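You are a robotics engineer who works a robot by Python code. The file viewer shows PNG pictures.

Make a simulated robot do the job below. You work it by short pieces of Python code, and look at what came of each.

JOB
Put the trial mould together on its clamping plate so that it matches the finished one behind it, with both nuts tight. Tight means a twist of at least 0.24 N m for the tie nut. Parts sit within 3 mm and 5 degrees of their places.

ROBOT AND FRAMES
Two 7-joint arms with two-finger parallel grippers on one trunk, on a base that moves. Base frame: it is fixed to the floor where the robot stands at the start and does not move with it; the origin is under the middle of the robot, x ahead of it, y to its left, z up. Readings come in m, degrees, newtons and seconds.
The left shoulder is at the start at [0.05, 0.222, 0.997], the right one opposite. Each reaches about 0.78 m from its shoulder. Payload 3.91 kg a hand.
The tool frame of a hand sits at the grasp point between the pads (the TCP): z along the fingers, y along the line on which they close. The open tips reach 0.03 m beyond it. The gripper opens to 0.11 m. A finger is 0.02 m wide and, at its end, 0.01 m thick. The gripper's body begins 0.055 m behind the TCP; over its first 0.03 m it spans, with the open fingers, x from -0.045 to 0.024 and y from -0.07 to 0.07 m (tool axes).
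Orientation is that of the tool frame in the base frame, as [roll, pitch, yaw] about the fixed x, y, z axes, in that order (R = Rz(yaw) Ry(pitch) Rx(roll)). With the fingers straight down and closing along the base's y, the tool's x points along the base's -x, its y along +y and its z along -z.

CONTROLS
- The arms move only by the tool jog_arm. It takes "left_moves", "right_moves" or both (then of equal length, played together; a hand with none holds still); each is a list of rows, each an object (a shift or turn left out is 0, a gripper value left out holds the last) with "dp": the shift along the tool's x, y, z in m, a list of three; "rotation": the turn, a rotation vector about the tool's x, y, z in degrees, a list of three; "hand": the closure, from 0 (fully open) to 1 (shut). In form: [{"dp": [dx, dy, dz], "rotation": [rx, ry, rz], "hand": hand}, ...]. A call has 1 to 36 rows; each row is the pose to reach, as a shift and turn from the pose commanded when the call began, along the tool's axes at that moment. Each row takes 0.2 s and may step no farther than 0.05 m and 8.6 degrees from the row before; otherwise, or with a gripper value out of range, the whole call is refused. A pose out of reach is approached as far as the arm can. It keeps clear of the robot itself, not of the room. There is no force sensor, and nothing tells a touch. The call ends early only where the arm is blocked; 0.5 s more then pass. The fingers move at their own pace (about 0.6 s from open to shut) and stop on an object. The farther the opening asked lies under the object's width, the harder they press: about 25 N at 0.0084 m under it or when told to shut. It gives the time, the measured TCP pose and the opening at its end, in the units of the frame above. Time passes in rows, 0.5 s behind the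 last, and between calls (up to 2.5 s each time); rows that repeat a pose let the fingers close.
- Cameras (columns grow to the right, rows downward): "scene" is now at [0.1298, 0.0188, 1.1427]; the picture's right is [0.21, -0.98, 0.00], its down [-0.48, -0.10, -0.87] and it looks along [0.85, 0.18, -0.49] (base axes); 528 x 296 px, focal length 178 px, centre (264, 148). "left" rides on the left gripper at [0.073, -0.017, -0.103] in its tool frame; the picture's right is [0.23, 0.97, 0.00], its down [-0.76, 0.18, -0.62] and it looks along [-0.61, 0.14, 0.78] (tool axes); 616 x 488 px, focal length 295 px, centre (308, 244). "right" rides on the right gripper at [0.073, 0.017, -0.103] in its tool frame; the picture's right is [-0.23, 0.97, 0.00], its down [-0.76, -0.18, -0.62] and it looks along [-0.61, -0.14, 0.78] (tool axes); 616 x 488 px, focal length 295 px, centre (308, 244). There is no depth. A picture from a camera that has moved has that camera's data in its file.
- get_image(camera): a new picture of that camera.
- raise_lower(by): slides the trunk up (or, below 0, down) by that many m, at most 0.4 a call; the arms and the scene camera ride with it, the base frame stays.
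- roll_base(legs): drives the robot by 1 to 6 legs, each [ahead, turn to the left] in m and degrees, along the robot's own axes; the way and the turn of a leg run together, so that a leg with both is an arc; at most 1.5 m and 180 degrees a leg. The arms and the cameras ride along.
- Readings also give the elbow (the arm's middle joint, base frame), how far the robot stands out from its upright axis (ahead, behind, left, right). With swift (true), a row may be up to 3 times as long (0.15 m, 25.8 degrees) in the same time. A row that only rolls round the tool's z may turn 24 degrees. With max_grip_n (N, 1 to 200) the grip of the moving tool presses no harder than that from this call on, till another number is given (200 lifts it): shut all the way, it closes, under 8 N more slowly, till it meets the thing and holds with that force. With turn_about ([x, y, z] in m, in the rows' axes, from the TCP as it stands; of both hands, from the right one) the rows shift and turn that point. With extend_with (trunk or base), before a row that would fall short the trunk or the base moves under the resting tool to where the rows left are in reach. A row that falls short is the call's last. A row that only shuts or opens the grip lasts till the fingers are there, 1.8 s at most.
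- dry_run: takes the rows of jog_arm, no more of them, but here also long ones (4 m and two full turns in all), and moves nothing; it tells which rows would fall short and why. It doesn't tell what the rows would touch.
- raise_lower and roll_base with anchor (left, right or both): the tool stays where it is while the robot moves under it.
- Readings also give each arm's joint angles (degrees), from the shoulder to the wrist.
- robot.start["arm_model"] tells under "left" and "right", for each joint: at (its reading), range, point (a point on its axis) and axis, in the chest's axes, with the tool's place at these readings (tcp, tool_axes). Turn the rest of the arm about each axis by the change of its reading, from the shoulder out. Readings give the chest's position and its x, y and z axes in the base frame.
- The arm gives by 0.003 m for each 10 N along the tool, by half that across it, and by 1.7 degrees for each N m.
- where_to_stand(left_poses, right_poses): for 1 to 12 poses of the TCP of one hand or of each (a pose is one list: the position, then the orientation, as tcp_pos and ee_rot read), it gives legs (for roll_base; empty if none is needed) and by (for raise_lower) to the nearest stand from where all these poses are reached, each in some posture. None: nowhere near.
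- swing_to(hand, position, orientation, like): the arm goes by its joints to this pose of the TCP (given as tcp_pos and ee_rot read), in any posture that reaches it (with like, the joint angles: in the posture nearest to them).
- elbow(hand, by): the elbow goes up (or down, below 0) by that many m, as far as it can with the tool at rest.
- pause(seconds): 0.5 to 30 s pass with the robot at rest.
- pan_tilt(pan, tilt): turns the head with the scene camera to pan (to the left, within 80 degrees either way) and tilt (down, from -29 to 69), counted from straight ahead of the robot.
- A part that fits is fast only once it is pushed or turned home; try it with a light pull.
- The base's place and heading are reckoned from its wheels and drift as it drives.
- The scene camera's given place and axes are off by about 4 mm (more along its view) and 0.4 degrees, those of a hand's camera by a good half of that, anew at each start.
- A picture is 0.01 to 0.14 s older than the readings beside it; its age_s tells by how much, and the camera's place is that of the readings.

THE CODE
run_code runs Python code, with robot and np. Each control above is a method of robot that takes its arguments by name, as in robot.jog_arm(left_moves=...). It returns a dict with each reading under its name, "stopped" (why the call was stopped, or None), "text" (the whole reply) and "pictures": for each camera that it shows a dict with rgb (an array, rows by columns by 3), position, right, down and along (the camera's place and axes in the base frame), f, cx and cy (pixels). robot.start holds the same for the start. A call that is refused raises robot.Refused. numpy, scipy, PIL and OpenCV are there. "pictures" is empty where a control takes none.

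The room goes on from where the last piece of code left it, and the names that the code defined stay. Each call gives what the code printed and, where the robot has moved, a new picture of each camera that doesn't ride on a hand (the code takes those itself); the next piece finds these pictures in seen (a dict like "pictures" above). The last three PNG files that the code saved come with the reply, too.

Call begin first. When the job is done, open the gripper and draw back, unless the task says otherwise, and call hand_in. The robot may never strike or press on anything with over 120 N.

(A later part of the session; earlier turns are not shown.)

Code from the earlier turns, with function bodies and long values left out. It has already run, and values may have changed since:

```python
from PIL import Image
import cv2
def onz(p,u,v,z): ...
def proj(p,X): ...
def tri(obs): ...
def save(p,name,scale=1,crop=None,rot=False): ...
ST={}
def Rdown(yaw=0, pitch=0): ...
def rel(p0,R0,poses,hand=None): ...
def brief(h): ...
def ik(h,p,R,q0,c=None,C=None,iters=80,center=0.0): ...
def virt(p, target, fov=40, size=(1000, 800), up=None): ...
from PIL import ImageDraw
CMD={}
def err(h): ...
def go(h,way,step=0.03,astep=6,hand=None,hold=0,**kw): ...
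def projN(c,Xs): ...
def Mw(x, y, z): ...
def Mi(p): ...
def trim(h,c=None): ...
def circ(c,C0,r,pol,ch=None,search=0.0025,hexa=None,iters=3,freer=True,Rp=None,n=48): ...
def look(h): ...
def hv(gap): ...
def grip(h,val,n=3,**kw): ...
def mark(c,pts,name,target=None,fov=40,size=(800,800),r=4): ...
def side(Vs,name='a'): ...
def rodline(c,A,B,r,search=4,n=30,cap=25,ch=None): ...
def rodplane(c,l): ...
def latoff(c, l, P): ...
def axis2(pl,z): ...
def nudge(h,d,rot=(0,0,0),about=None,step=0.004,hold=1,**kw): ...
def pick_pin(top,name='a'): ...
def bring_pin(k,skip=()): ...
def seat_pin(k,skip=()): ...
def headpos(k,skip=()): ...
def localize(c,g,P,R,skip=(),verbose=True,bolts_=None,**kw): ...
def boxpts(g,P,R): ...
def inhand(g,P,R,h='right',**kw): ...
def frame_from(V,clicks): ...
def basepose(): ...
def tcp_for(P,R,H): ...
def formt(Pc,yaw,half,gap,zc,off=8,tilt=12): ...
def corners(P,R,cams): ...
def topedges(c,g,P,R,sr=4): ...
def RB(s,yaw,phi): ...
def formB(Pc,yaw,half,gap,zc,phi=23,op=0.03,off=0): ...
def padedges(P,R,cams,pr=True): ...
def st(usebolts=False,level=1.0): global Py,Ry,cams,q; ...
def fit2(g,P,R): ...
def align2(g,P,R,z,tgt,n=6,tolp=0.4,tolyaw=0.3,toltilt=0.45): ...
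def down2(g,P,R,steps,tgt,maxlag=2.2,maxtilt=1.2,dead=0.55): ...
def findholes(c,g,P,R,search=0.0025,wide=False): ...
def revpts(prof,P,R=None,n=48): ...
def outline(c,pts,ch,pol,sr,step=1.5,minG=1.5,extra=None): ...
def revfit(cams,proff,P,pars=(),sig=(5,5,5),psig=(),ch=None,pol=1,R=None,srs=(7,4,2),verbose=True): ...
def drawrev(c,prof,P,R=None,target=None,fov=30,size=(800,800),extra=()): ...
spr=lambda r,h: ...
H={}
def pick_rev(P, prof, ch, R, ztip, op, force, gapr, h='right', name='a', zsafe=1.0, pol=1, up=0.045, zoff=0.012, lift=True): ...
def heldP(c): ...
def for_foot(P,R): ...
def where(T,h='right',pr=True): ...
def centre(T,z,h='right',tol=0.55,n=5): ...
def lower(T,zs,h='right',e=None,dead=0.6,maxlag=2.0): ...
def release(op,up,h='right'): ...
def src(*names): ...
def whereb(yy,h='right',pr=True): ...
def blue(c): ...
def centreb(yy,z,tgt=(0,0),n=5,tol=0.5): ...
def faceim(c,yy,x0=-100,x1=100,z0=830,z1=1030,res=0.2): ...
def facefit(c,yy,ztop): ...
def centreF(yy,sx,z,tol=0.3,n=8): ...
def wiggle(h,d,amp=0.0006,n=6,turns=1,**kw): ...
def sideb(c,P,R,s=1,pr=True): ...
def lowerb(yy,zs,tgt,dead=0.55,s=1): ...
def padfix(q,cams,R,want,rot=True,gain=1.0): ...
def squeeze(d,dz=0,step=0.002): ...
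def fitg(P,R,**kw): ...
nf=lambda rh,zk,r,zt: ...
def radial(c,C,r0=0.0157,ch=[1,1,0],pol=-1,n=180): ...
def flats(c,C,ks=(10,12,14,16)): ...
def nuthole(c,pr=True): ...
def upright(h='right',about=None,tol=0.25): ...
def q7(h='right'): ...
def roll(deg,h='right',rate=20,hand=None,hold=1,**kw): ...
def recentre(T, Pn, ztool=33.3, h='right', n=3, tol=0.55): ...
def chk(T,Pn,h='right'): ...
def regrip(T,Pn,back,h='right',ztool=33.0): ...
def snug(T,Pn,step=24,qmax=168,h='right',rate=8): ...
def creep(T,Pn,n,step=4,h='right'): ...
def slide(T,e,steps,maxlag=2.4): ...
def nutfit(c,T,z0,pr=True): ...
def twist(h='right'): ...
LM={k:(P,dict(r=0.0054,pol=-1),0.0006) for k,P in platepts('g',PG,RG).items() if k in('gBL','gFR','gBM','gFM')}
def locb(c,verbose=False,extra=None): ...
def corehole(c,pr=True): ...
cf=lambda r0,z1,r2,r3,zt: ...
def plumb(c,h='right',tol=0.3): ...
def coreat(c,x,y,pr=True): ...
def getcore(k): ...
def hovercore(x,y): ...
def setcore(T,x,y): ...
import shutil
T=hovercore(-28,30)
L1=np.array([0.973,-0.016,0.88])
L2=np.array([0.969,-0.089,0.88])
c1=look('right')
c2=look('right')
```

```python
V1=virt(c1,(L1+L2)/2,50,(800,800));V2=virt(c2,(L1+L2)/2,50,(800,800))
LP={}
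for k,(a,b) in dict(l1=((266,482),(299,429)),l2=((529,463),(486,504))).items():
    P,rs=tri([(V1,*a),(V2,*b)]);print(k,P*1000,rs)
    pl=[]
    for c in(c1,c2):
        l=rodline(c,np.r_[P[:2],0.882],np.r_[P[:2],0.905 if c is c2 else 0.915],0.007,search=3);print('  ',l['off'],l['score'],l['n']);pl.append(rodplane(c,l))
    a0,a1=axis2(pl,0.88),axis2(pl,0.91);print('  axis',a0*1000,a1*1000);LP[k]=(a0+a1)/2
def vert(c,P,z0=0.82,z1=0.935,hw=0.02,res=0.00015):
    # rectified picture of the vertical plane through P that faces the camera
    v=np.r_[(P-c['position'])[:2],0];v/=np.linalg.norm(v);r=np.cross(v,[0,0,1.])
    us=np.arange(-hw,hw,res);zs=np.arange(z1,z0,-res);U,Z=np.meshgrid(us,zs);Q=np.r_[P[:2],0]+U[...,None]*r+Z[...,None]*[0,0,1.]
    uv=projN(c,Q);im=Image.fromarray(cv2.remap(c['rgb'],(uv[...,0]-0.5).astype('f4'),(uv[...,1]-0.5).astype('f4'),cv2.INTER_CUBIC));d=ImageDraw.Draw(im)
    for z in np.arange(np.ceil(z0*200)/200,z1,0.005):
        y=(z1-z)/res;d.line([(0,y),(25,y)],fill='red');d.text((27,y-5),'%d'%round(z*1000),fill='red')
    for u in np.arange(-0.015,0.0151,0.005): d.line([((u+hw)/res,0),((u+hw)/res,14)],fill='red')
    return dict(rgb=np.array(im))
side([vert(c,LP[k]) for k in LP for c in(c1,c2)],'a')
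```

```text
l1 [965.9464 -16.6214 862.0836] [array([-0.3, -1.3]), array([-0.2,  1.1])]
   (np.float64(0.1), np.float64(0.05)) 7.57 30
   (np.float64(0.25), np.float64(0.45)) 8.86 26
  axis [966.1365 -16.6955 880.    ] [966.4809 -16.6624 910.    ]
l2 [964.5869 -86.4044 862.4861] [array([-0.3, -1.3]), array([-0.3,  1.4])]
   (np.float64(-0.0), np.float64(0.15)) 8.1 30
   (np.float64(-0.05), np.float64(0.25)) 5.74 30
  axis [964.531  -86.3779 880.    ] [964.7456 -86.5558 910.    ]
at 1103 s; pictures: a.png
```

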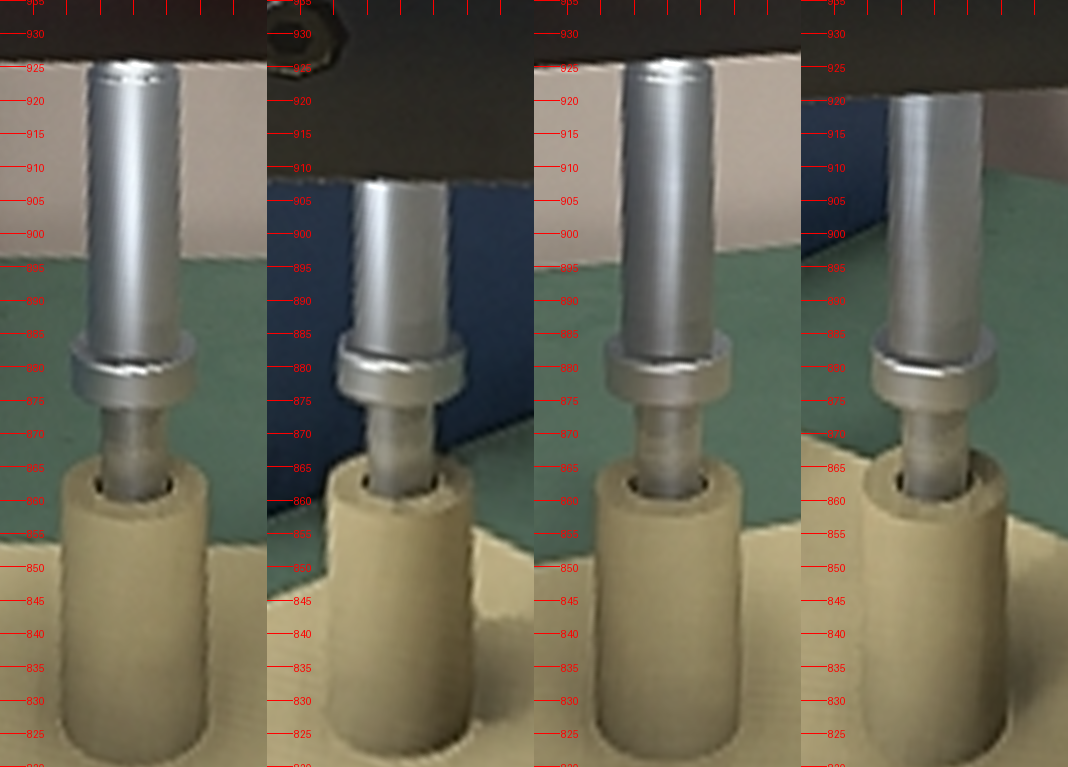

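```python
def gp(P,R,ztip,zoff=0.010): return np.r_[P[:2],ztip+(0.0295-zoff)*(-R.apply([0,0,1])[2])]-R.apply([0,0,zoff])
for k,tg_,pit in(('l2',(58,80),8),('l2',(58,80),5),('l1',(-58,-80),-6),('l1',(-58,-80),-9)):
    R=Rdown(0,pit);Tt=Mw(*tg_,0)
    way=[(np.array([0.88,-0.09,1.0]),Rdown(0,10)),(gp(LP[k],R,0.945),R),(gp(LP[k],R,0.888),R),(gp(LP[k],R,0.945),R),(gp(LP[k],R,1.03)-[0.06,0,0],R),(gp(Tt,R,1.03),R),(gp(Tt,R,0.93),R)]
    print(k,pit,robot.dry_run(right_moves=rel(*CMD['right'],way))['text'])
    q=ST['right_joint angles']
    for p,Rr in way: q,er,el,mg=ik('right',p,Rr,q,center=0.3);print('   ',np.round(q),round(er,4))
```

```text
l2 8 every row is in reach
    [ 89.  73. -80.  82.  86. -89.  10.] 0.0
    [ 88.  54. -81.  52.  84. -87.   0.] 0.0
    [ 79.  53. -76.  51.  82. -82.  -0.] 0.0
    [ 88.  54. -81.  52.  84. -87.   0.] 0.0
    [104.  65. -90.  70.  90. -96.   7.] 0.0
    [114.  37. -96. 116. 103. -88.  80.] 0.0
    [ 97.  38. -97. 120.  86. -84.  84.] 0.0
l2 5 every row is in reach
    [ 89.  73. -80.  82.  86. -89.  10.] 0.0
    [ 89.  51. -83.  46.  85. -89.  -2.] 0.0
    [ 80.  50. -77.  46.  82. -84.  -2.] 0.0
    [ 89.  51. -82.  46.  85. -90.  -2.] 0.0
    [105.  63. -92.  67.  91. -98.   6.] 0.0
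    [113.  37. -96. 114. 105. -89.  78.] 0.0
    [ 97.  38. -97. 117.  89. -84.  82.] 0.0
l1 -6 every row is in reach
    [ 89.  73. -80.  82.  86. -89.  10.] 0.0
    [ 92.  39. -90.  39.  90. -98.   2.] 0.0
    [ 84.  38. -85.  38.  86. -93.   2.] 0.0
    [ 92.  39. -90.  39.  90. -98.   2.] 0.0
    [ 109.   52. -101.   64.  100. -104.   13.] 0.0
    [ 114.   75.  -90.  136.  117. -104.   66.] 0.0
    [ 87.  78. -86. 140.  96. -94.  65.] 0.0
l1 -9 every row is in reach
    [ 89.  73. -80.  82.  86. -89.  10.] 0.0
    [  92.   34.  -89.   31.   89. -101.   -2.] 0.0
    [ 84.  34. -84.  29.  85. -96.  -2.] 0.0
    [  92.   34.  -89.   31.   89. -101.   -2.] 0.0
    [ 109.   50. -103.   59.  101. -106.   12.] 0.0
    [ 114.   74.  -91.  134.  119. -105.   66.] 0.0
    [ 89.  77. -88. 138.  99. -95.  64.] 0.0
at 1103 s; pictures: scene
```

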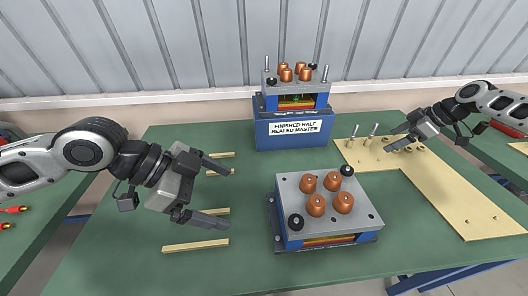

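```python
print('box corner',onz(V2,217,453,0.8193))
def approach_l(k,R):
    P=LP[k]
    go('right',[(gp(P,R,0.950),R)],step=0.02,hand=hv(0.04),hold=1);trim('right')
    go('right',[(gp(P,R,0.937),R)],step=0.008,hold=1);c=look('right')
    Cc,r,rms,inl=circ(c,np.r_[P[:2],0.927],0.0055,1,search=0.003);print('top',Cc*1000,r,inl)
    V0=mark(c,[np.r_[P[:2],0.927],np.r_[P[:2],0.882],np.r_[P[:2],0.862]],None,target=np.r_[P[:2],0.9],fov=45,size=(600,600))
    trim('right',c)
    go('right',[(gp(P,R,0.8875),R)],step=0.01,hold=1)
    for i in range(3):
        c=look('right');l=rodline(c,np.r_[P[:2],0.884],np.r_[P[:2],0.922],0.007,search=6);P1=np.r_[P[:2],0.905];P1=P1+latoff(c,l,P1)
        d=gp(P1,R,0.8875)-c['tcp'];t=c['R'].inv().apply(d);print('  line',l['off'],l['score'],'to go',np.round(t*1000,2))
        if (abs(t[1])<0.0006 and abs(t[0])<0.002 and abs(d[2])<0.002) or i==2: break
        nudge('right',d*[0.7,0.9,0.6*(abs(d[2])>0.0015)])
    side([V0,mark(c,[np.r_[P1[:2],0.927],np.r_[P1[:2],0.882],np.r_[P1[:2],0.862]],None,target=np.r_[P[:2],0.9],fov=45,size=(600,600))],'a')
    return P1,c
R=Rdown(0,6)
go('right',[(np.array([0.89,-0.10,0.99]),Rdown(10,12))],hand=hv(0.04))
P1,c=approach_l('l2',R);brief('right')
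```

```text
box corner [0.9929 0.0623 0.8193]
top [965.4632 -87.338  927.    ] 0.005243408529488667 1.0
  line (np.float64(0.3), np.float64(-0.0)) 6.21 to go [ 0.08 -1.56 -0.72]
  line (np.float64(-1.45), np.float64(-1.6)) 5.88 to go [ 0.8  -0.14 -0.01]
right t 1108.7 [0.9633, -0.0862, 0.917] [179.8, 6.3, -179.8] gap 0.0402 q [79.0, 51.2, -75.2, 48.1, 81.2, -83.8, -1.7] el [0.6566, -0.0582, 1.1085]
at 1109 s; pictures: scene, a.png
```

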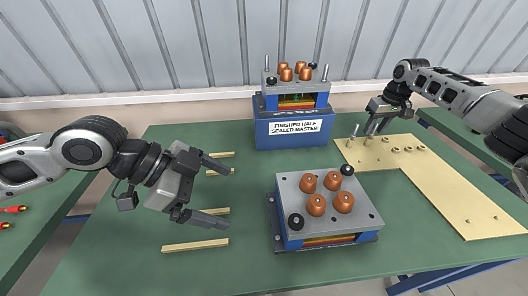

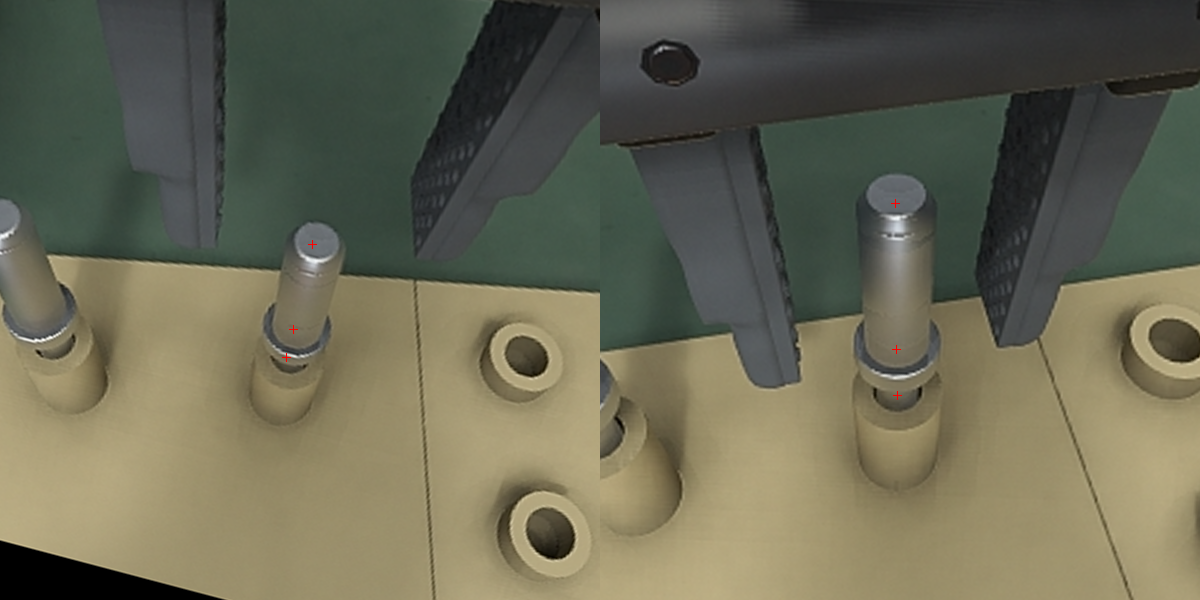

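```python
def grab_l(P1,c,R):
    F=np.r_[P1[:2],0.8272]
    H.update(P=c['R'].inv().apply(F-c['tcp']),R=c['R'].inv());ax=H['R'].apply([0,0,1]);s=(0.010-H['P'][2])/ax[2];H['P'][1]-=(H['P']+s*ax)[1]
    grip('right',1.0,n=5,max_grip_n=10);grip('right',1.0,n=2,max_grip_n=200);g=ST['right_finger_gap'];print('gap',g,H['P']*1000)
    assert 0.012<g<0.0155
    for dz in(0.008,0.014,0.018,0.02):
        nudge('right',[0,0,dz],step=0.005,hold=0);print(err('right')[0])
LPROF=[(4,0),(5,1.5),(5,50),(9.5,50),(9.5,55),(7,55),(7,96),(5,102)]
def drawl(c,P,Rp,target,fov,size=(600,600),extra=()):
    V=virt(c,target,fov,size);im=Image.fromarray(V['rgb']);d=ImageDraw.Draw(im);ax=Rp.apply([0,0,1]);lat=np.cross(P-c['position'],ax);lat/=np.linalg.norm(lat)
    for s in(-1,1): d.line([tuple(proj(V,P+ax*z/1000+s*lat*r/1000)) for r,z in LPROF],fill='cyan')
    for p in extra:
        u,v=proj(V,p);d.line([(u-4,v),(u+4,v)],fill='red');d.line([(u,v-4),(u,v+4)],fill='red')
    V['marked']=np.array(im);return V
grab_l(P1,c,R)
c=look('right');P_,R_=heldP(c)
side([drawl(c,P_,R_,P_+[0,0,0.05],45,(800,800))],'a')
```

```text
gap 0.0135 [ 9.5053 -0.316  89.2079]
[-0.8  1.7 -1.5]
[ 1.4  1.7 -0.7]
[ 0.2  1.4 -1.4]
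[-0.5  0.9  0.4]
at 1116 s; pictures: scene, a.png
```

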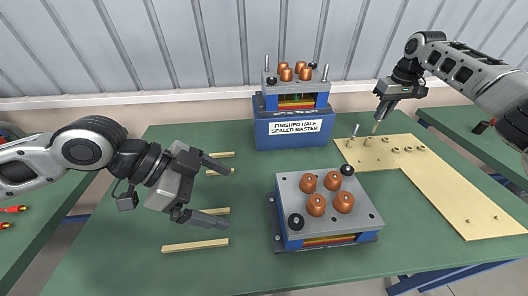

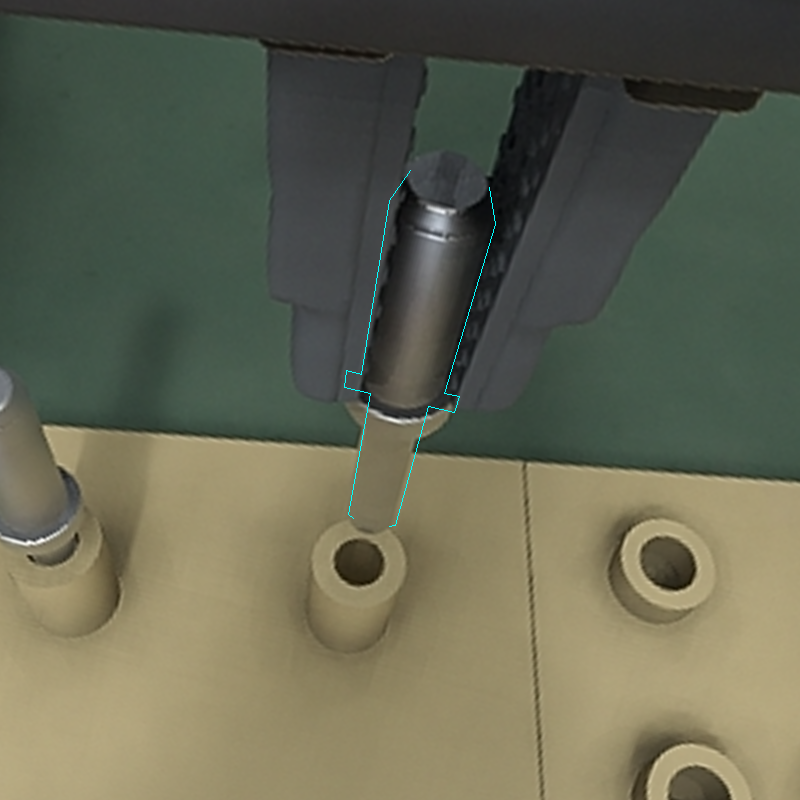

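```python
def measure_l(update=True,name='a',T=None):
    c=locb(look('right'));cl=locb(look('left'));P,Rp=heldP(c);ax=Rp.apply([0,0,1]);pl=[]
    for cc in(c,cl):
        zs=np.linspace(4,44,24) if cc is c else np.linspace(4,46,24)
        l=rodline(cc,P+ax*zs[0]/1000,P+ax*zs[-1]/1000,0.005,search=3.5,n=24)
        print('   line',cc['hand'],l['off'],l['score'],l['n'],'foot shift',np.round(latoff(cc,l,P)*1000,2)[:2],'at 50',np.round(latoff(cc,l,P+ax*0.05)*1000,2)[:2]);pl.append(rodplane(cc,l))
    a0,a1=axis2(pl,P[2]),axis2(pl,P[2]+0.05);n=(a1-a0)/np.linalg.norm(a1-a0)
    print('   foot shift',np.round((a0-P)*1000,2),'tilt',np.round(np.degrees(n[:2]),2),'model tilt',np.round(np.degrees(ax[:2]),2))
    side([drawl(c,P,Rp,P+[0,0,0.035],45,(700,700),extra=[] if T is None else [T]),drawl(cl,P,Rp,P+[0,0,0.035],35,(700,700),extra=[] if T is None else [T])],name)
    return c,cl,P,Rp,a0,n
T=LM['gBL'][0].copy();print(Mi(T))
P_,R_=heldP(c)
go('right',[for_foot([P_[0]-0.02,P_[1],0.975],R),for_foot([0.86,-0.02,0.975],R),for_foot([0.80,0.20,0.975],R),for_foot([T[0],T[1],0.970],R)],step=0.03,hold=1);trim('right')
go('right',[for_foot([T[0],T[1],0.935],R)],step=0.01,hold=1)
e,c=where(T);plumb(c)
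e,c=centre(T,6,tol=0.7)
c,cl,P_,R_,a0,n=measure_l(T=T)
```

```text
[ 57.916   79.8755 919.2776]
foot [ 0.44  0.07 16.03] tilt [0.03 0.1 ] bolts 4 err [-0.6  0.8  0.2]
foot [ 0.44  0.07 16.03] tilt [0.03 0.1 ] bolts 4 err [-0.6  0.8  0.2]
foot [0.7  0.04 4.92] tilt [0.07 0.07] bolts 3 err [ 0.1 -0.1 -1. ]
   line right (np.float64(-0.95), np.float64(-1.2)) 5.13 22 foot shift [0.11 0.6 ] at 50 [0.12 0.68]
   line left (np.float64(-1.45), np.float64(-2.15)) 7.58 24 foot shift [1.28 0.4 ] at 50 [2.   0.62]
   foot shift [1.28 0.39 0.  ] tilt [ 1.   -0.01] model tilt [0.07 0.07]
at 1123 s; pictures: scene, a.png
```

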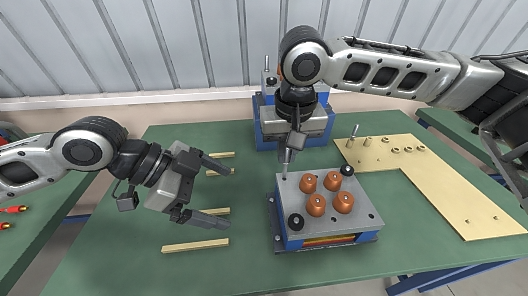

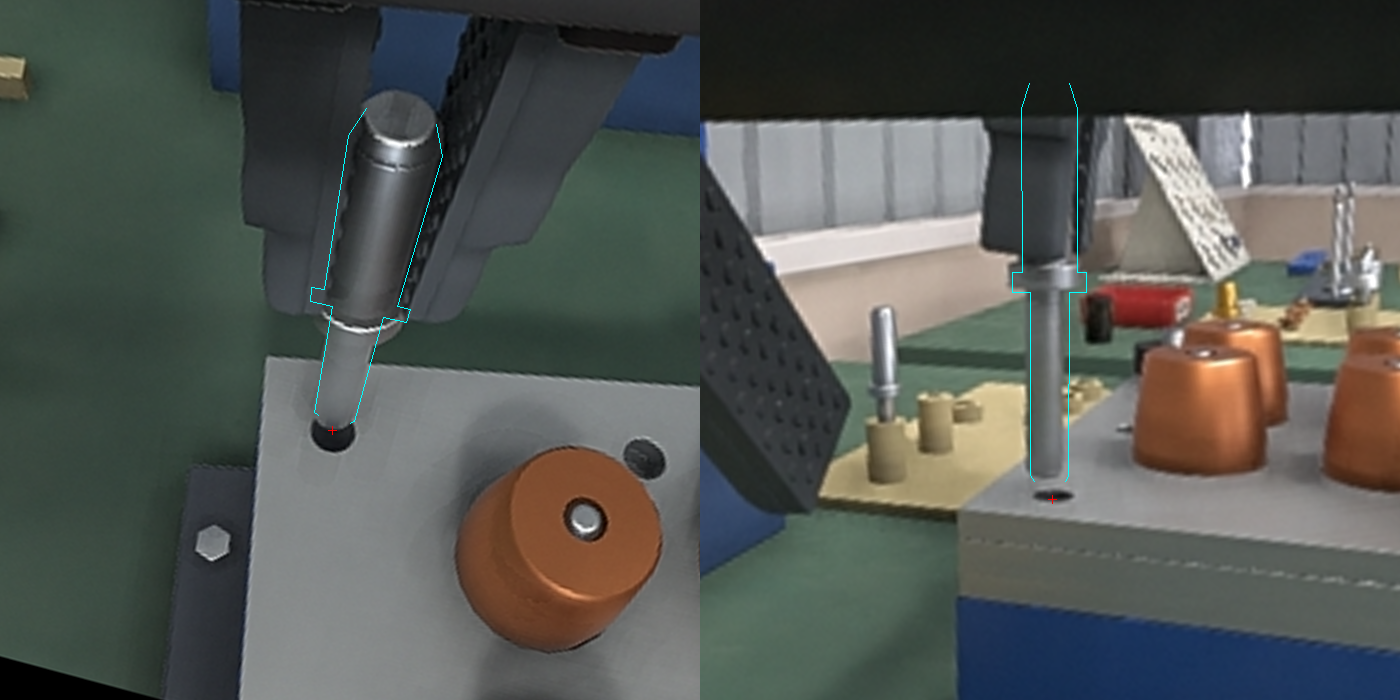

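```python
def vert2(c,P,z0,z1,hw=0.018,res=0.0001,lines=(-5,0,5)):
    v=np.r_[(P-c['position'])[:2],0];v/=np.linalg.norm(v);r=np.cross(v,[0,0,1.])
    us=np.arange(-hw,hw,res);zs=np.arange(z1,z0,-res);U,Z=np.meshgrid(us,zs);Q=np.r_[P[:2],0]+U[...,None]*r+Z[...,None]*[0,0,1.]
    uv=projN(c,Q);a=cv2.remap(c['rgb'],(uv[...,0]-0.5).astype('f4'),(uv[...,1]-0.5).astype('f4'),cv2.INTER_CUBIC);im=Image.fromarray(a);d=ImageDraw.Draw(im)
    for z in np.arange(np.ceil(z0*200)/200,z1,0.005):
        y=(z1-z)/res;d.line([(0,y),(25,y)],fill='red');d.text((27,y-5),'%d'%round(z*1000),fill='red')
        for u in lines: d.line([((u/1000+hw)/res,y-4),((u/1000+hw)/res,y+4)],fill='red')
    print('right dir',np.round(r,2));return dict(rgb=np.array(im))
side([vert2(cl,T,0.91,1.0),vert2(c,T,0.91,1.0)],'a')
```

```text
right dir [-0.96 -0.29  0.  ]
right dir [-0.19 -0.98  0.  ]
at 1123 s; pictures: a.png
```

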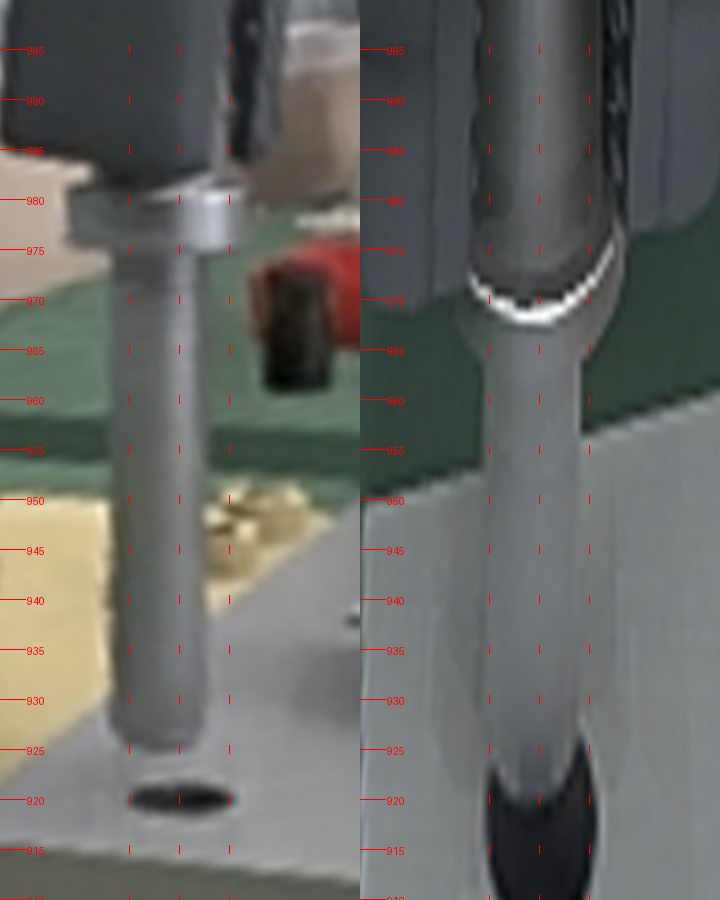

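```python
H['P']+=c['R'].inv().apply([0.00145,0.0006,0.0015])
e,c=centre(T,3.5,tol=0.45)
cl=locb(look('left'))
side([vert2(cl,T,0.91,1.0),vert2(c,T,0.91,1.0)],'a')
```

```text
foot [2.15 0.64 6.43] tilt [0.07 0.07] bolts 3 err [ 0.1 -0.1 -1. ]
foot [-0.8  -0.04  2.91] tilt [0.01 0.1 ] bolts 3 err [-1.5  0.2 -0.6]
foot [ 0.47 -0.18  2.77] tilt [0.03 0.09] bolts 2 err [-0.5 -0.6 -1.2]
foot [ 0.47 -0.25  3.25] tilt [0.05 0.1 ] bolts 2 err [-0.2 -0.7 -0.7]
foot [-0.61 -0.01  3.36] tilt [0.   0.09] bolts 3 err [-0.9  0.6 -0.8]
foot [ 0.73 -0.35  3.54] tilt [0.1  0.09] bolts 2 err [ 0.7 -0.7 -1.1]
right dir [-0.96 -0.29  0.  ]
right dir [-0.18 -0.98  0.  ]
at 1125 s; pictures: scene, a.png
```

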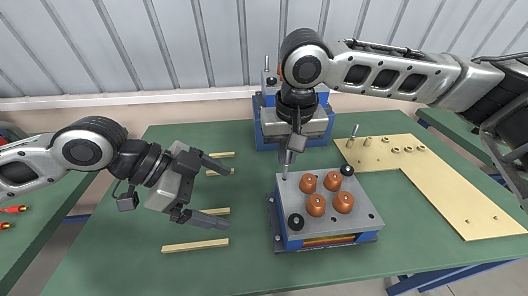

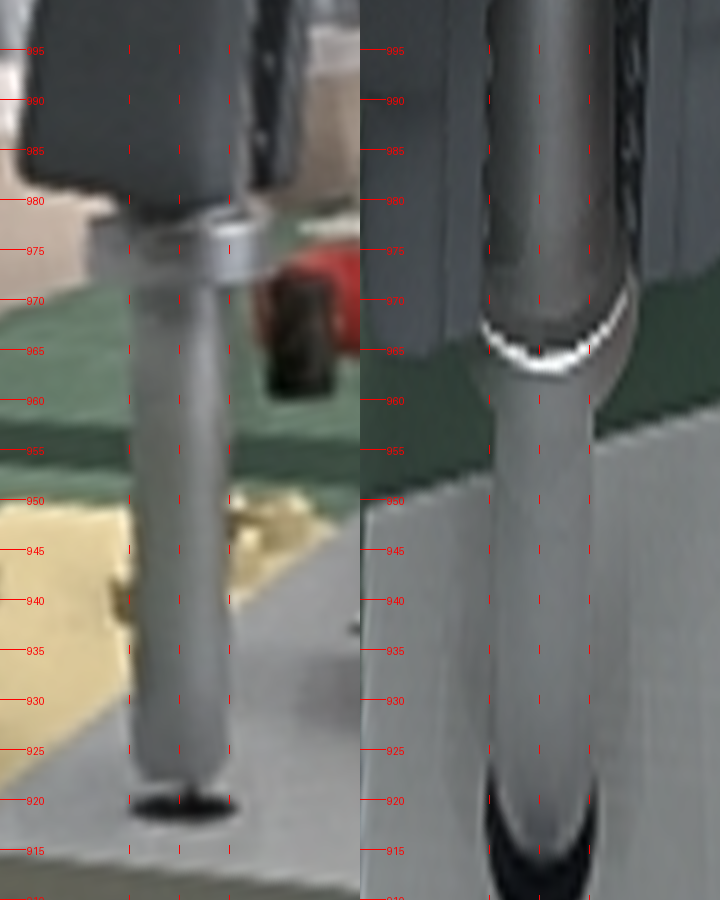

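```python
e,c,ok=slide(T,e,[2,2,2,3,5,6,4,2,2,2,2,3,5,6,4,2.5],maxlag=2.8)
P_,R_=heldP(c);cl=look('left')
side([drawl(c,P_,R_,P_+[0,0,0.065],45,(700,700),extra=[T]),drawl(cl,P_,R_,P_+[0,0,0.065],30,(700,700),extra=[T])],'a');print(ok)
```

```text
foot [-0.28  0.82  2.53] tilt [-0.01  0.06] bolts 3 err [-2.   1.2  0.3]
foot [-0.36 -0.24  0.18] tilt [ 0.08 -0.04] bolts 3 err [ 0.3  0.7 -0.5]
foot [-0.74 -0.27 -1.27] tilt [0.06 0.07] bolts 1 err [ 0.4  0.8 -0.5]
foot [-0.64 -0.36 -5.22] tilt [0.02 0.04] bolts 1 err [ 0.2  0.7 -0.7]
foot [  0.3   -0.66 -10.97] tilt [0.18 0.07] bolts 2 err [ 0.3  0.7 -2. ]
foot [  0.37  -0.53 -16.07] tilt [ 0.08 -0.02] bolts 2 err [ 0.6 -0.3 -0.2]
foot [ -0.55   0.28 -19.98] tilt [0.11 0.04] bolts 1 err [-0.6  0.2 -1. ]
foot [ -0.28   0.45 -23.33] tilt [0.13 0.11] bolts 2 err [-2.5  0.  -1.4]
foot [ -0.15   0.42 -24.79] tilt [0.02 0.08] bolts 2 err [-0.7 -0.6 -1. ]
foot [  0.48   0.27 -26.76] tilt [0.07 0.1 ] bolts 1 err [-0.1  0.3 -1. ]
foot [  0.01   0.2  -28.23] tilt [ 0.02 -0.  ] bolts 1 err [ 0.2  0.5 -1.8]
foot [ -0.01   0.19 -30.81] tilt [-0.03  0.08] bolts 1 err [-0.1  0.1 -1.1]
foot [  0.06   0.18 -37.19] tilt [-0.1   0.02] bolts 2 err [-0.2  1.  -1.3]
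foot [ -0.04   0.34 -43.36] tilt [-0.02  0.07] bolts 2 err [-0.   1.  -1.4]
foot [ -0.15   0.13 -45.9 ] tilt [0.13 0.03] bolts 1 err [ 0.2  2.  -0.4]
foot [  0.21   0.19 -49.4 ] tilt [-0.    0.02] bolts 2 err [ 0.2 -0.2 -0.2]
True
at 1136 s; pictures: scene, a.png
```

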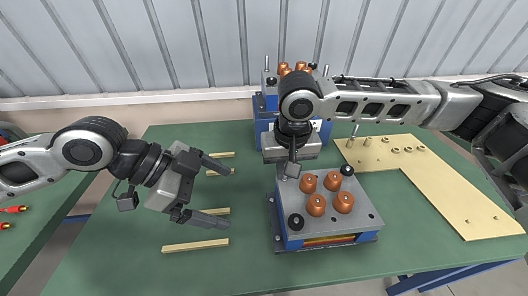

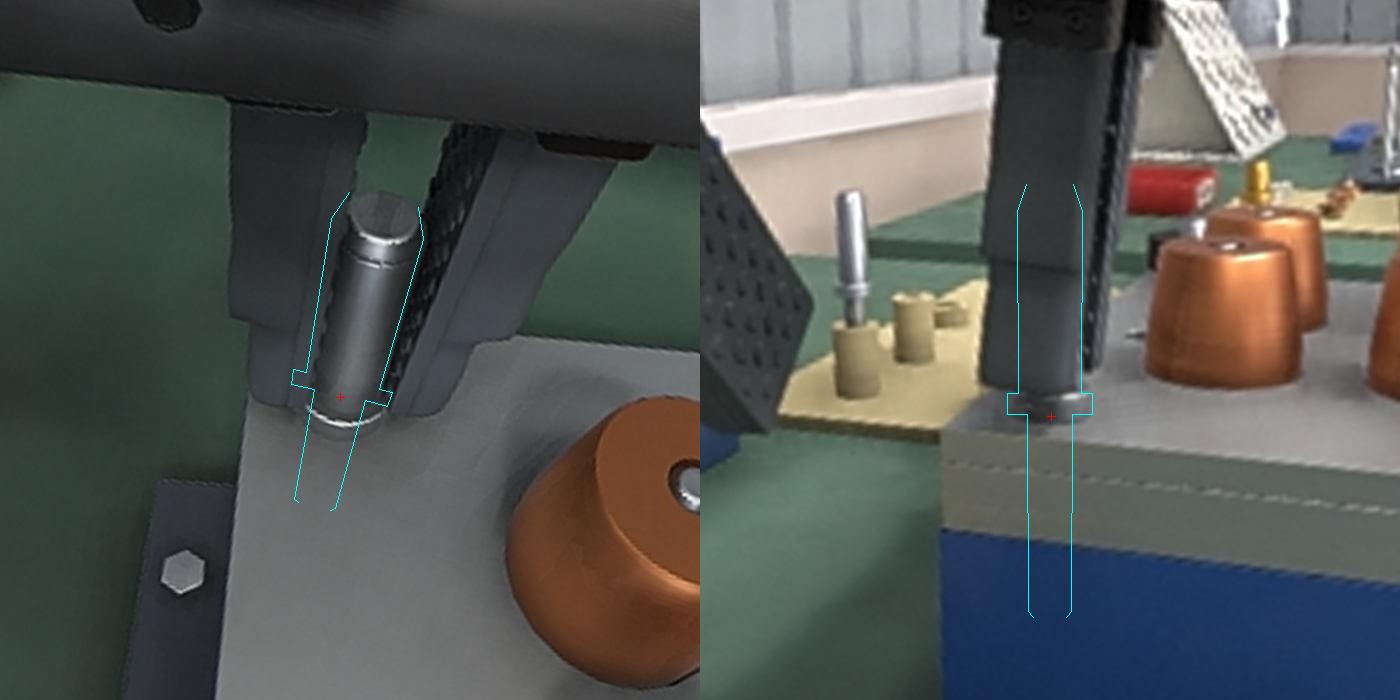

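```python
e,c,ok=slide(T,e,[1.2,1.2,1.2,1.2,1.2],maxlag=2.5)
nudge('right',[0,0,0.0025],tol=0.012)
release(0.032,0.075)
c=locb(look('right'));cl=locb(look('left'))
side([vert2(cl,T,0.905,0.985),vert2(c,T,0.905,0.985)],'b')
R=Rdown(0,-5)
go('right',[([0.82,0.12,1.045],Rdown(0,0)),([0.90,-0.016,1.03],R)],hand=hv(0.04))
P1,c=approach_l('l1',R);brief('right')
```

```text
foot [  0.     0.19 -48.14] tilt [-0.01 -0.09] bolts 1 err [ 0.1 -0.4  1. ]
foot [ -0.02   0.14 -48.14] tilt [-0.   -0.02] bolts 1 err [ 0.1 -0.3  2.2]
contact, lag 3.7
right dir [-0.96 -0.29  0.  ]
right dir [-0.19 -0.98  0.  ]
top [966.4263 -17.216  927.    ] 0.005159472676471735 0.9375
  line (np.float64(3.25), np.float64(3.6)) 6.48 to go [ 0.68 -0.27  0.8 ]
right t 1148.2 [0.968, -0.0163, 0.9186] [179.9, -5.0, -179.5] gap 0.0403 q [82.2, 39.4, -80.8, 40.4, 83.0, -93.0, 2.6] el [0.6958, -0.0105, 1.1184]
at 1148 s; pictures: scene, b.png, a.png
```

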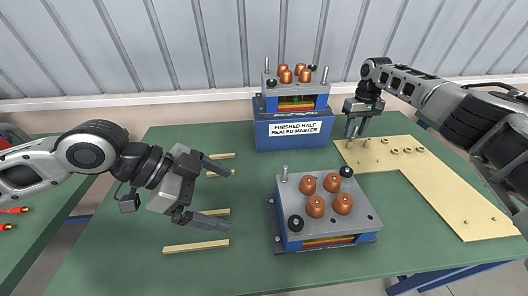

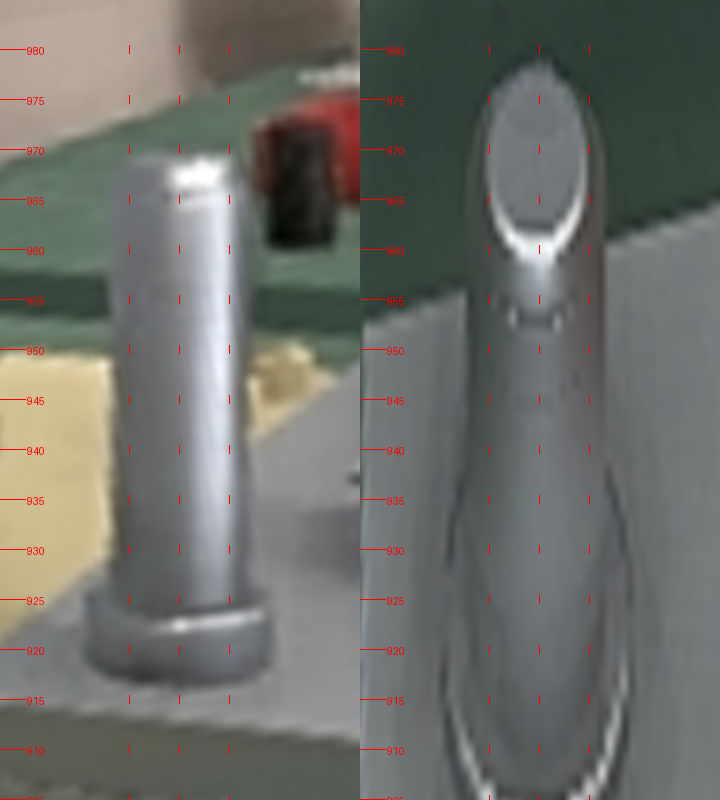

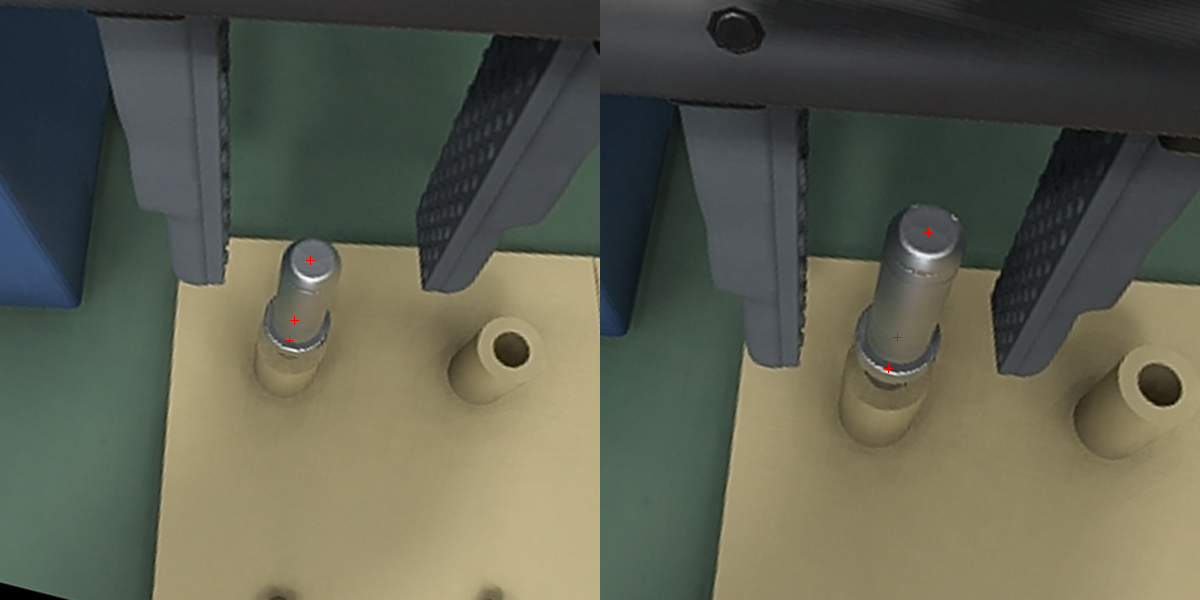

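```python
grab_l(P1,c,R)
c=look('right');P_,R_=heldP(c)
side([drawl(c,P_,R_,P_+[0,0,0.05],45,(700,700))],'b')
go('left',[([0.672,0.42,0.99],Rdown(-90,45))],hold=0,step=0.02);trim('left');brief('left')
T=LM['gFR'][0].copy();print(Mi(T))
LMs=dict(LM);LM.pop('gBL')
go('right',[for_foot([P_[0]-0.03,P_[1],0.965],R),for_foot([0.80,0.0,0.97],R),for_foot([0.70,0.06,0.97],R),for_foot([T[0],T[1],0.965],R)],step=0.03,hold=1);trim('right');brief('right')
go('right',[for_foot([T[0],T[1],0.935],R)],step=0.01,hold=1)
e,c=where(T);plumb(c)
e,c=centre(T,6,tol=0.7)
cl=locb(look('left'),True)
side([vert2(cl,T,0.91,1.0),vert2(c,T,0.91,1.0)],'a');brief('right')
```

```text
gap 0.0133 [-6.0195  0.136  90.2383]
[ 0.5  2.2 -0.5]
[ 1.2  1.7 -1.1]
[1.4 1.4 0.3]
[0.  1.5 0.6]
left t 1156.4 [0.6709, 0.4204, 0.9908] [-180.0, 44.5, 90.1] gap 0.11 q [71.2, 54.0, -75.6, 138.5, 90.2, -53.6, -11.8] el [0.6017, 0.8323, 1.0899]
[-57.8208 -80.315  919.2576]
right t 1159.8 [0.661, 0.1179, 1.0552] [-179.9, -4.8, -179.6] gap 0.0133 q [97.5, 75.6, -72.2, 136.9, 114.6, -107.3, 67.6] el [0.5522, -0.1276, 1.161]
foot [ 0.69 -0.3  16.06] tilt [ 0.68 -0.05] bolts 3 err [1.2 0.6 0.8]
foot [ 1.55  0.04 16.18] tilt [-0.41 -0.23] bolts 3 err [1.7 0.3 1.1]
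foot [0.09 0.52 5.08] tilt [-0.31 -0.26] bolts 2 err [ 0.7  0.5 -1.3]
  locb ['hFL', 'hBL'] [ 0.81  0.02  0.13 -0.   -0.01  0.  ]
right dir [-1.   -0.02  0.  ]
right dir [-0.25 -0.97  0.  ]
right t 1162.6 [0.6611, 0.1197, 1.014] [179.8, -4.6, 179.9] gap 0.0133 q [91.7, 77.8, -77.0, 140.0, 105.9, -100.8, 66.4] el [0.5406, -0.1307, 1.1568]
at 1163 s; pictures: scene, b.png, a.png
```

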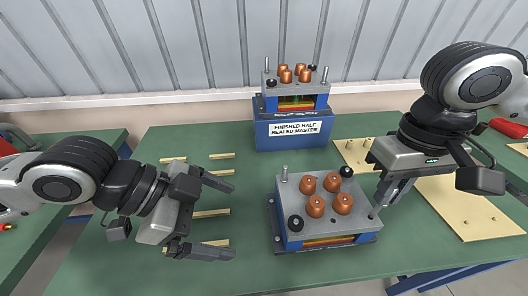

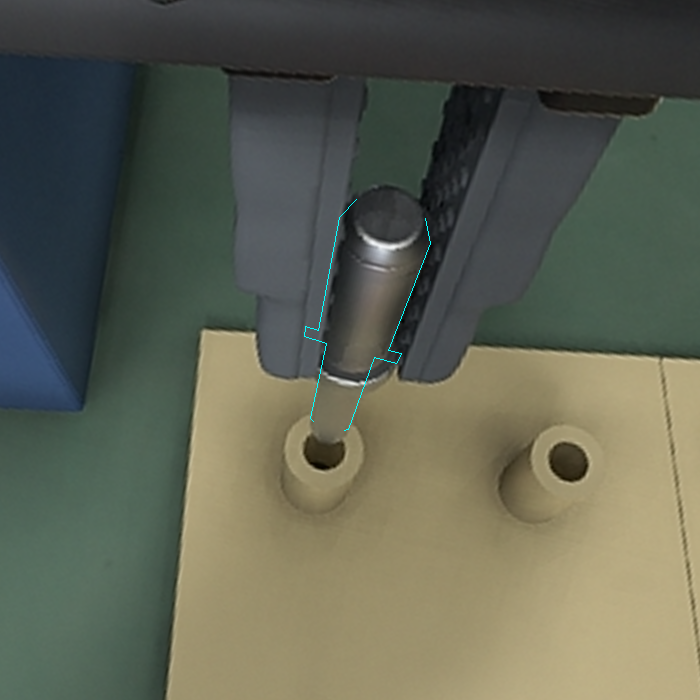

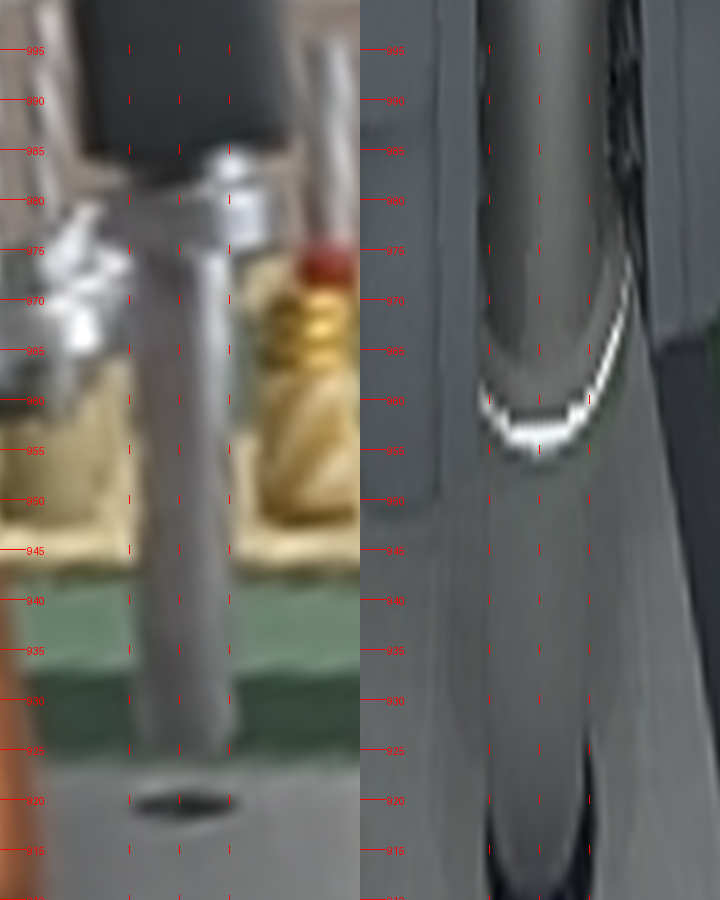

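```python
c,cl,P_,R_,a0,n=measure_l(T=T)
for z0,z1 in((0.927,0.945),(0.927,0.972),(0.945,0.972)):
    l=rodline(cl,np.r_[T[:2],z0],np.r_[T[:2],z1],0.005,search=2,n=24);print(l['off'],l['score'],latoff(cl,l,np.r_[T[:2],z0])*1000,latoff(cl,l,np.r_[T[:2],z1])*1000)
```

```text
line right (np.float64(0.95), np.float64(0.05)) 3.79 10 foot shift [-0.13 -0.79] at 50 [0.18 1.14]
   line left (np.float64(0.4), np.float64(-0.0)) 8.14 24 foot shift [-0.63 -0.02] at 50 [0.05 0.  ]
   foot shift [-0.61 -0.72  0.  ] tilt [0.42 1.89] model tilt [-0.31 -0.26]
(np.float64(0.25), np.float64(0.35)) 7.13 [-0.3589 -0.0076  0.    ] [-0.4997 -0.0105  0.    ]
(np.float64(0.4), np.float64(0.0)) 8.19 [-0.5742 -0.0142  0.    ] [-0. -0.  0.]
(np.float64(0.4), np.float64(-0.15)) 8.99 [-0.571  -0.0152  0.    ] [ 0.2124  0.0057 -0.    ]
at 1163 s; pictures: a.png
```

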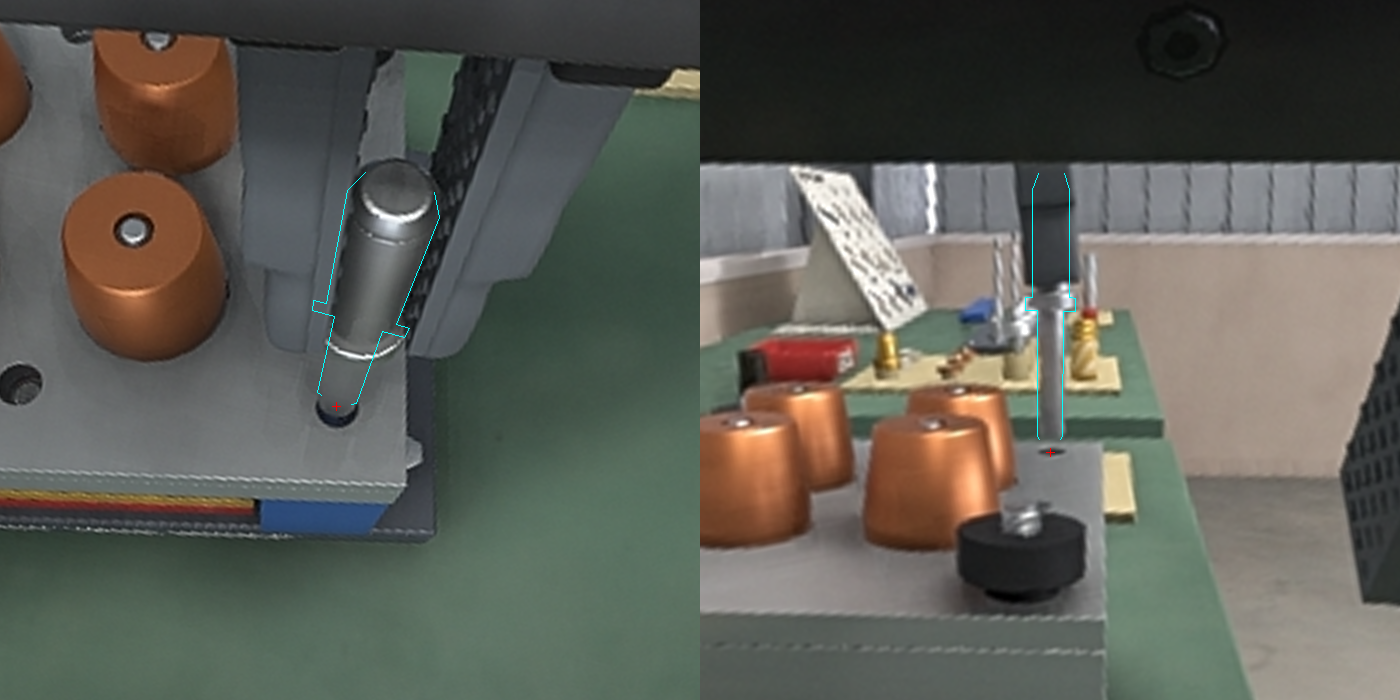

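```python
H['P']+=c['R'].inv().apply([-0.0002,0,0.0005])
e,c=centre(T,3.5,tol=0.5)
e,c,ok=slide(T,e,[2,2,2,3,5,6,4,2,2,2,2,3,5,6,3,2],maxlag=2.8)
if ok: e,c,ok2=slide(T,e,[1.2,1.2,1.2,1.2,1.2,1.2],maxlag=2.5)
P_,R_=heldP(c);cl=locb(look('left'))
side([drawl(c,P_,R_,P_+[0,0,0.065],45,(700,700),extra=[T]),drawl(cl,P_,R_,P_+[0,0,0.065],25,(700,700),extra=[T])],'a');print(ok,e)
```

```text
foot [-0.1   0.53  5.58] tilt [-0.31 -0.26] bolts 2 err [ 0.7  0.5 -1.3]
foot [-0.02  0.01  3.68] tilt [-0.3  -0.23] bolts 2 err [ 1.   0.3 -0.7]
foot [-0.07  0.17  1.56] tilt [-0.24 -0.23] bolts 2 err [1.2 0.6 0.3]
foot [ 0.17 -0.06 -0.6 ] tilt [-0.33 -0.23] bolts 2 err [ 1.8  0.8 -1.2]
foot [ 0.18  0.05 -2.3 ] tilt [-0.31 -0.31] bolts 2 err [0.1 0.6 0.2]
foot [-0.86 -0.08 -4.94] tilt [-0.22 -0.16] bolts 2 err [ 0.6  0.9 -0.2]
foot [  0.19  -0.22 -10.64] tilt [-0.19 -0.23] bolts 2 err [ 1.6  0.1 -1.8]
foot [  0.62  -0.12 -15.99] tilt [-0.25 -0.28] bolts 1 err [ 1.6  0.8 -0.3]
foot [  0.56   0.32 -20.62] tilt [-0.26 -0.18] bolts 1 err [ 2.2  0.8 -0.6]
foot [ -0.45   0.27 -21.94] tilt [-0.4  -0.19] bolts 1 err [0.3 1.2 0.1]
foot [ -0.16   0.55 -25.03] tilt [-0.3  -0.33] bolts 1 err [ 1.   0.9 -1.2]
foot [ -0.36   0.13 -25.41] tilt [-0.36 -0.25] bolts 1 err [ 0.6  1.8 -1.6]
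foot [ -0.25   0.21 -28.43] tilt [-0.34 -0.25] bolts 1 err [-0.4  1.2 -1.1]
foot [  0.02  -0.33 -30.89] tilt [-0.3  -0.32] bolts 1 err [ 1.2  1.6 -1.6]
foot [  0.57   0.26 -37.25] tilt [-0.31 -0.33] bolts 1 err [ 1.6  2.1 -1.2]
foot [ -0.12   0.19 -42.96] tilt [-0.22 -0.25] bolts 2 err [ 0.9  1.9 -0.4]
foot [ -0.19   0.06 -45.18] tilt [-0.3  -0.26] bolts 1 err [0.7 0.9 0.3]
foot [ -0.34  -0.16 -46.59] tilt [-0.31 -0.3 ] bolts 1 err [ 1.4  1.2 -0.2]
foot [ -0.34  -0.27 -47.83] tilt [-0.36 -0.24] bolts 1 err [ 1.6 -0.   0.2]
foot [ -0.1   -0.17 -49.45] tilt [-0.33 -0.24] bolts 1 err [ 1.1  1.8 -1.3]
foot [ -0.21  -0.11 -49.52] tilt [-0.46 -0.16] bolts 1 err [ 0.7  1.9 -0.2]
foot [ -0.27  -0.16 -49.54] tilt [-0.37 -0.24] bolts 1 err [0.8 1.7 1. ]
foot [ -0.06   0.18 -50.47] tilt [-0.25 -0.18] bolts 1 err [0.8 1.8 2.2]
foot [ -0.07   0.15 -50.45] tilt [-0.24 -0.14] bolts 1 err [0.8 1.8 3.4]
contact, lag 3.3
True [ -0.0724   0.1525 -50.451 ]
at 1177 s; pictures: scene, a.png
```

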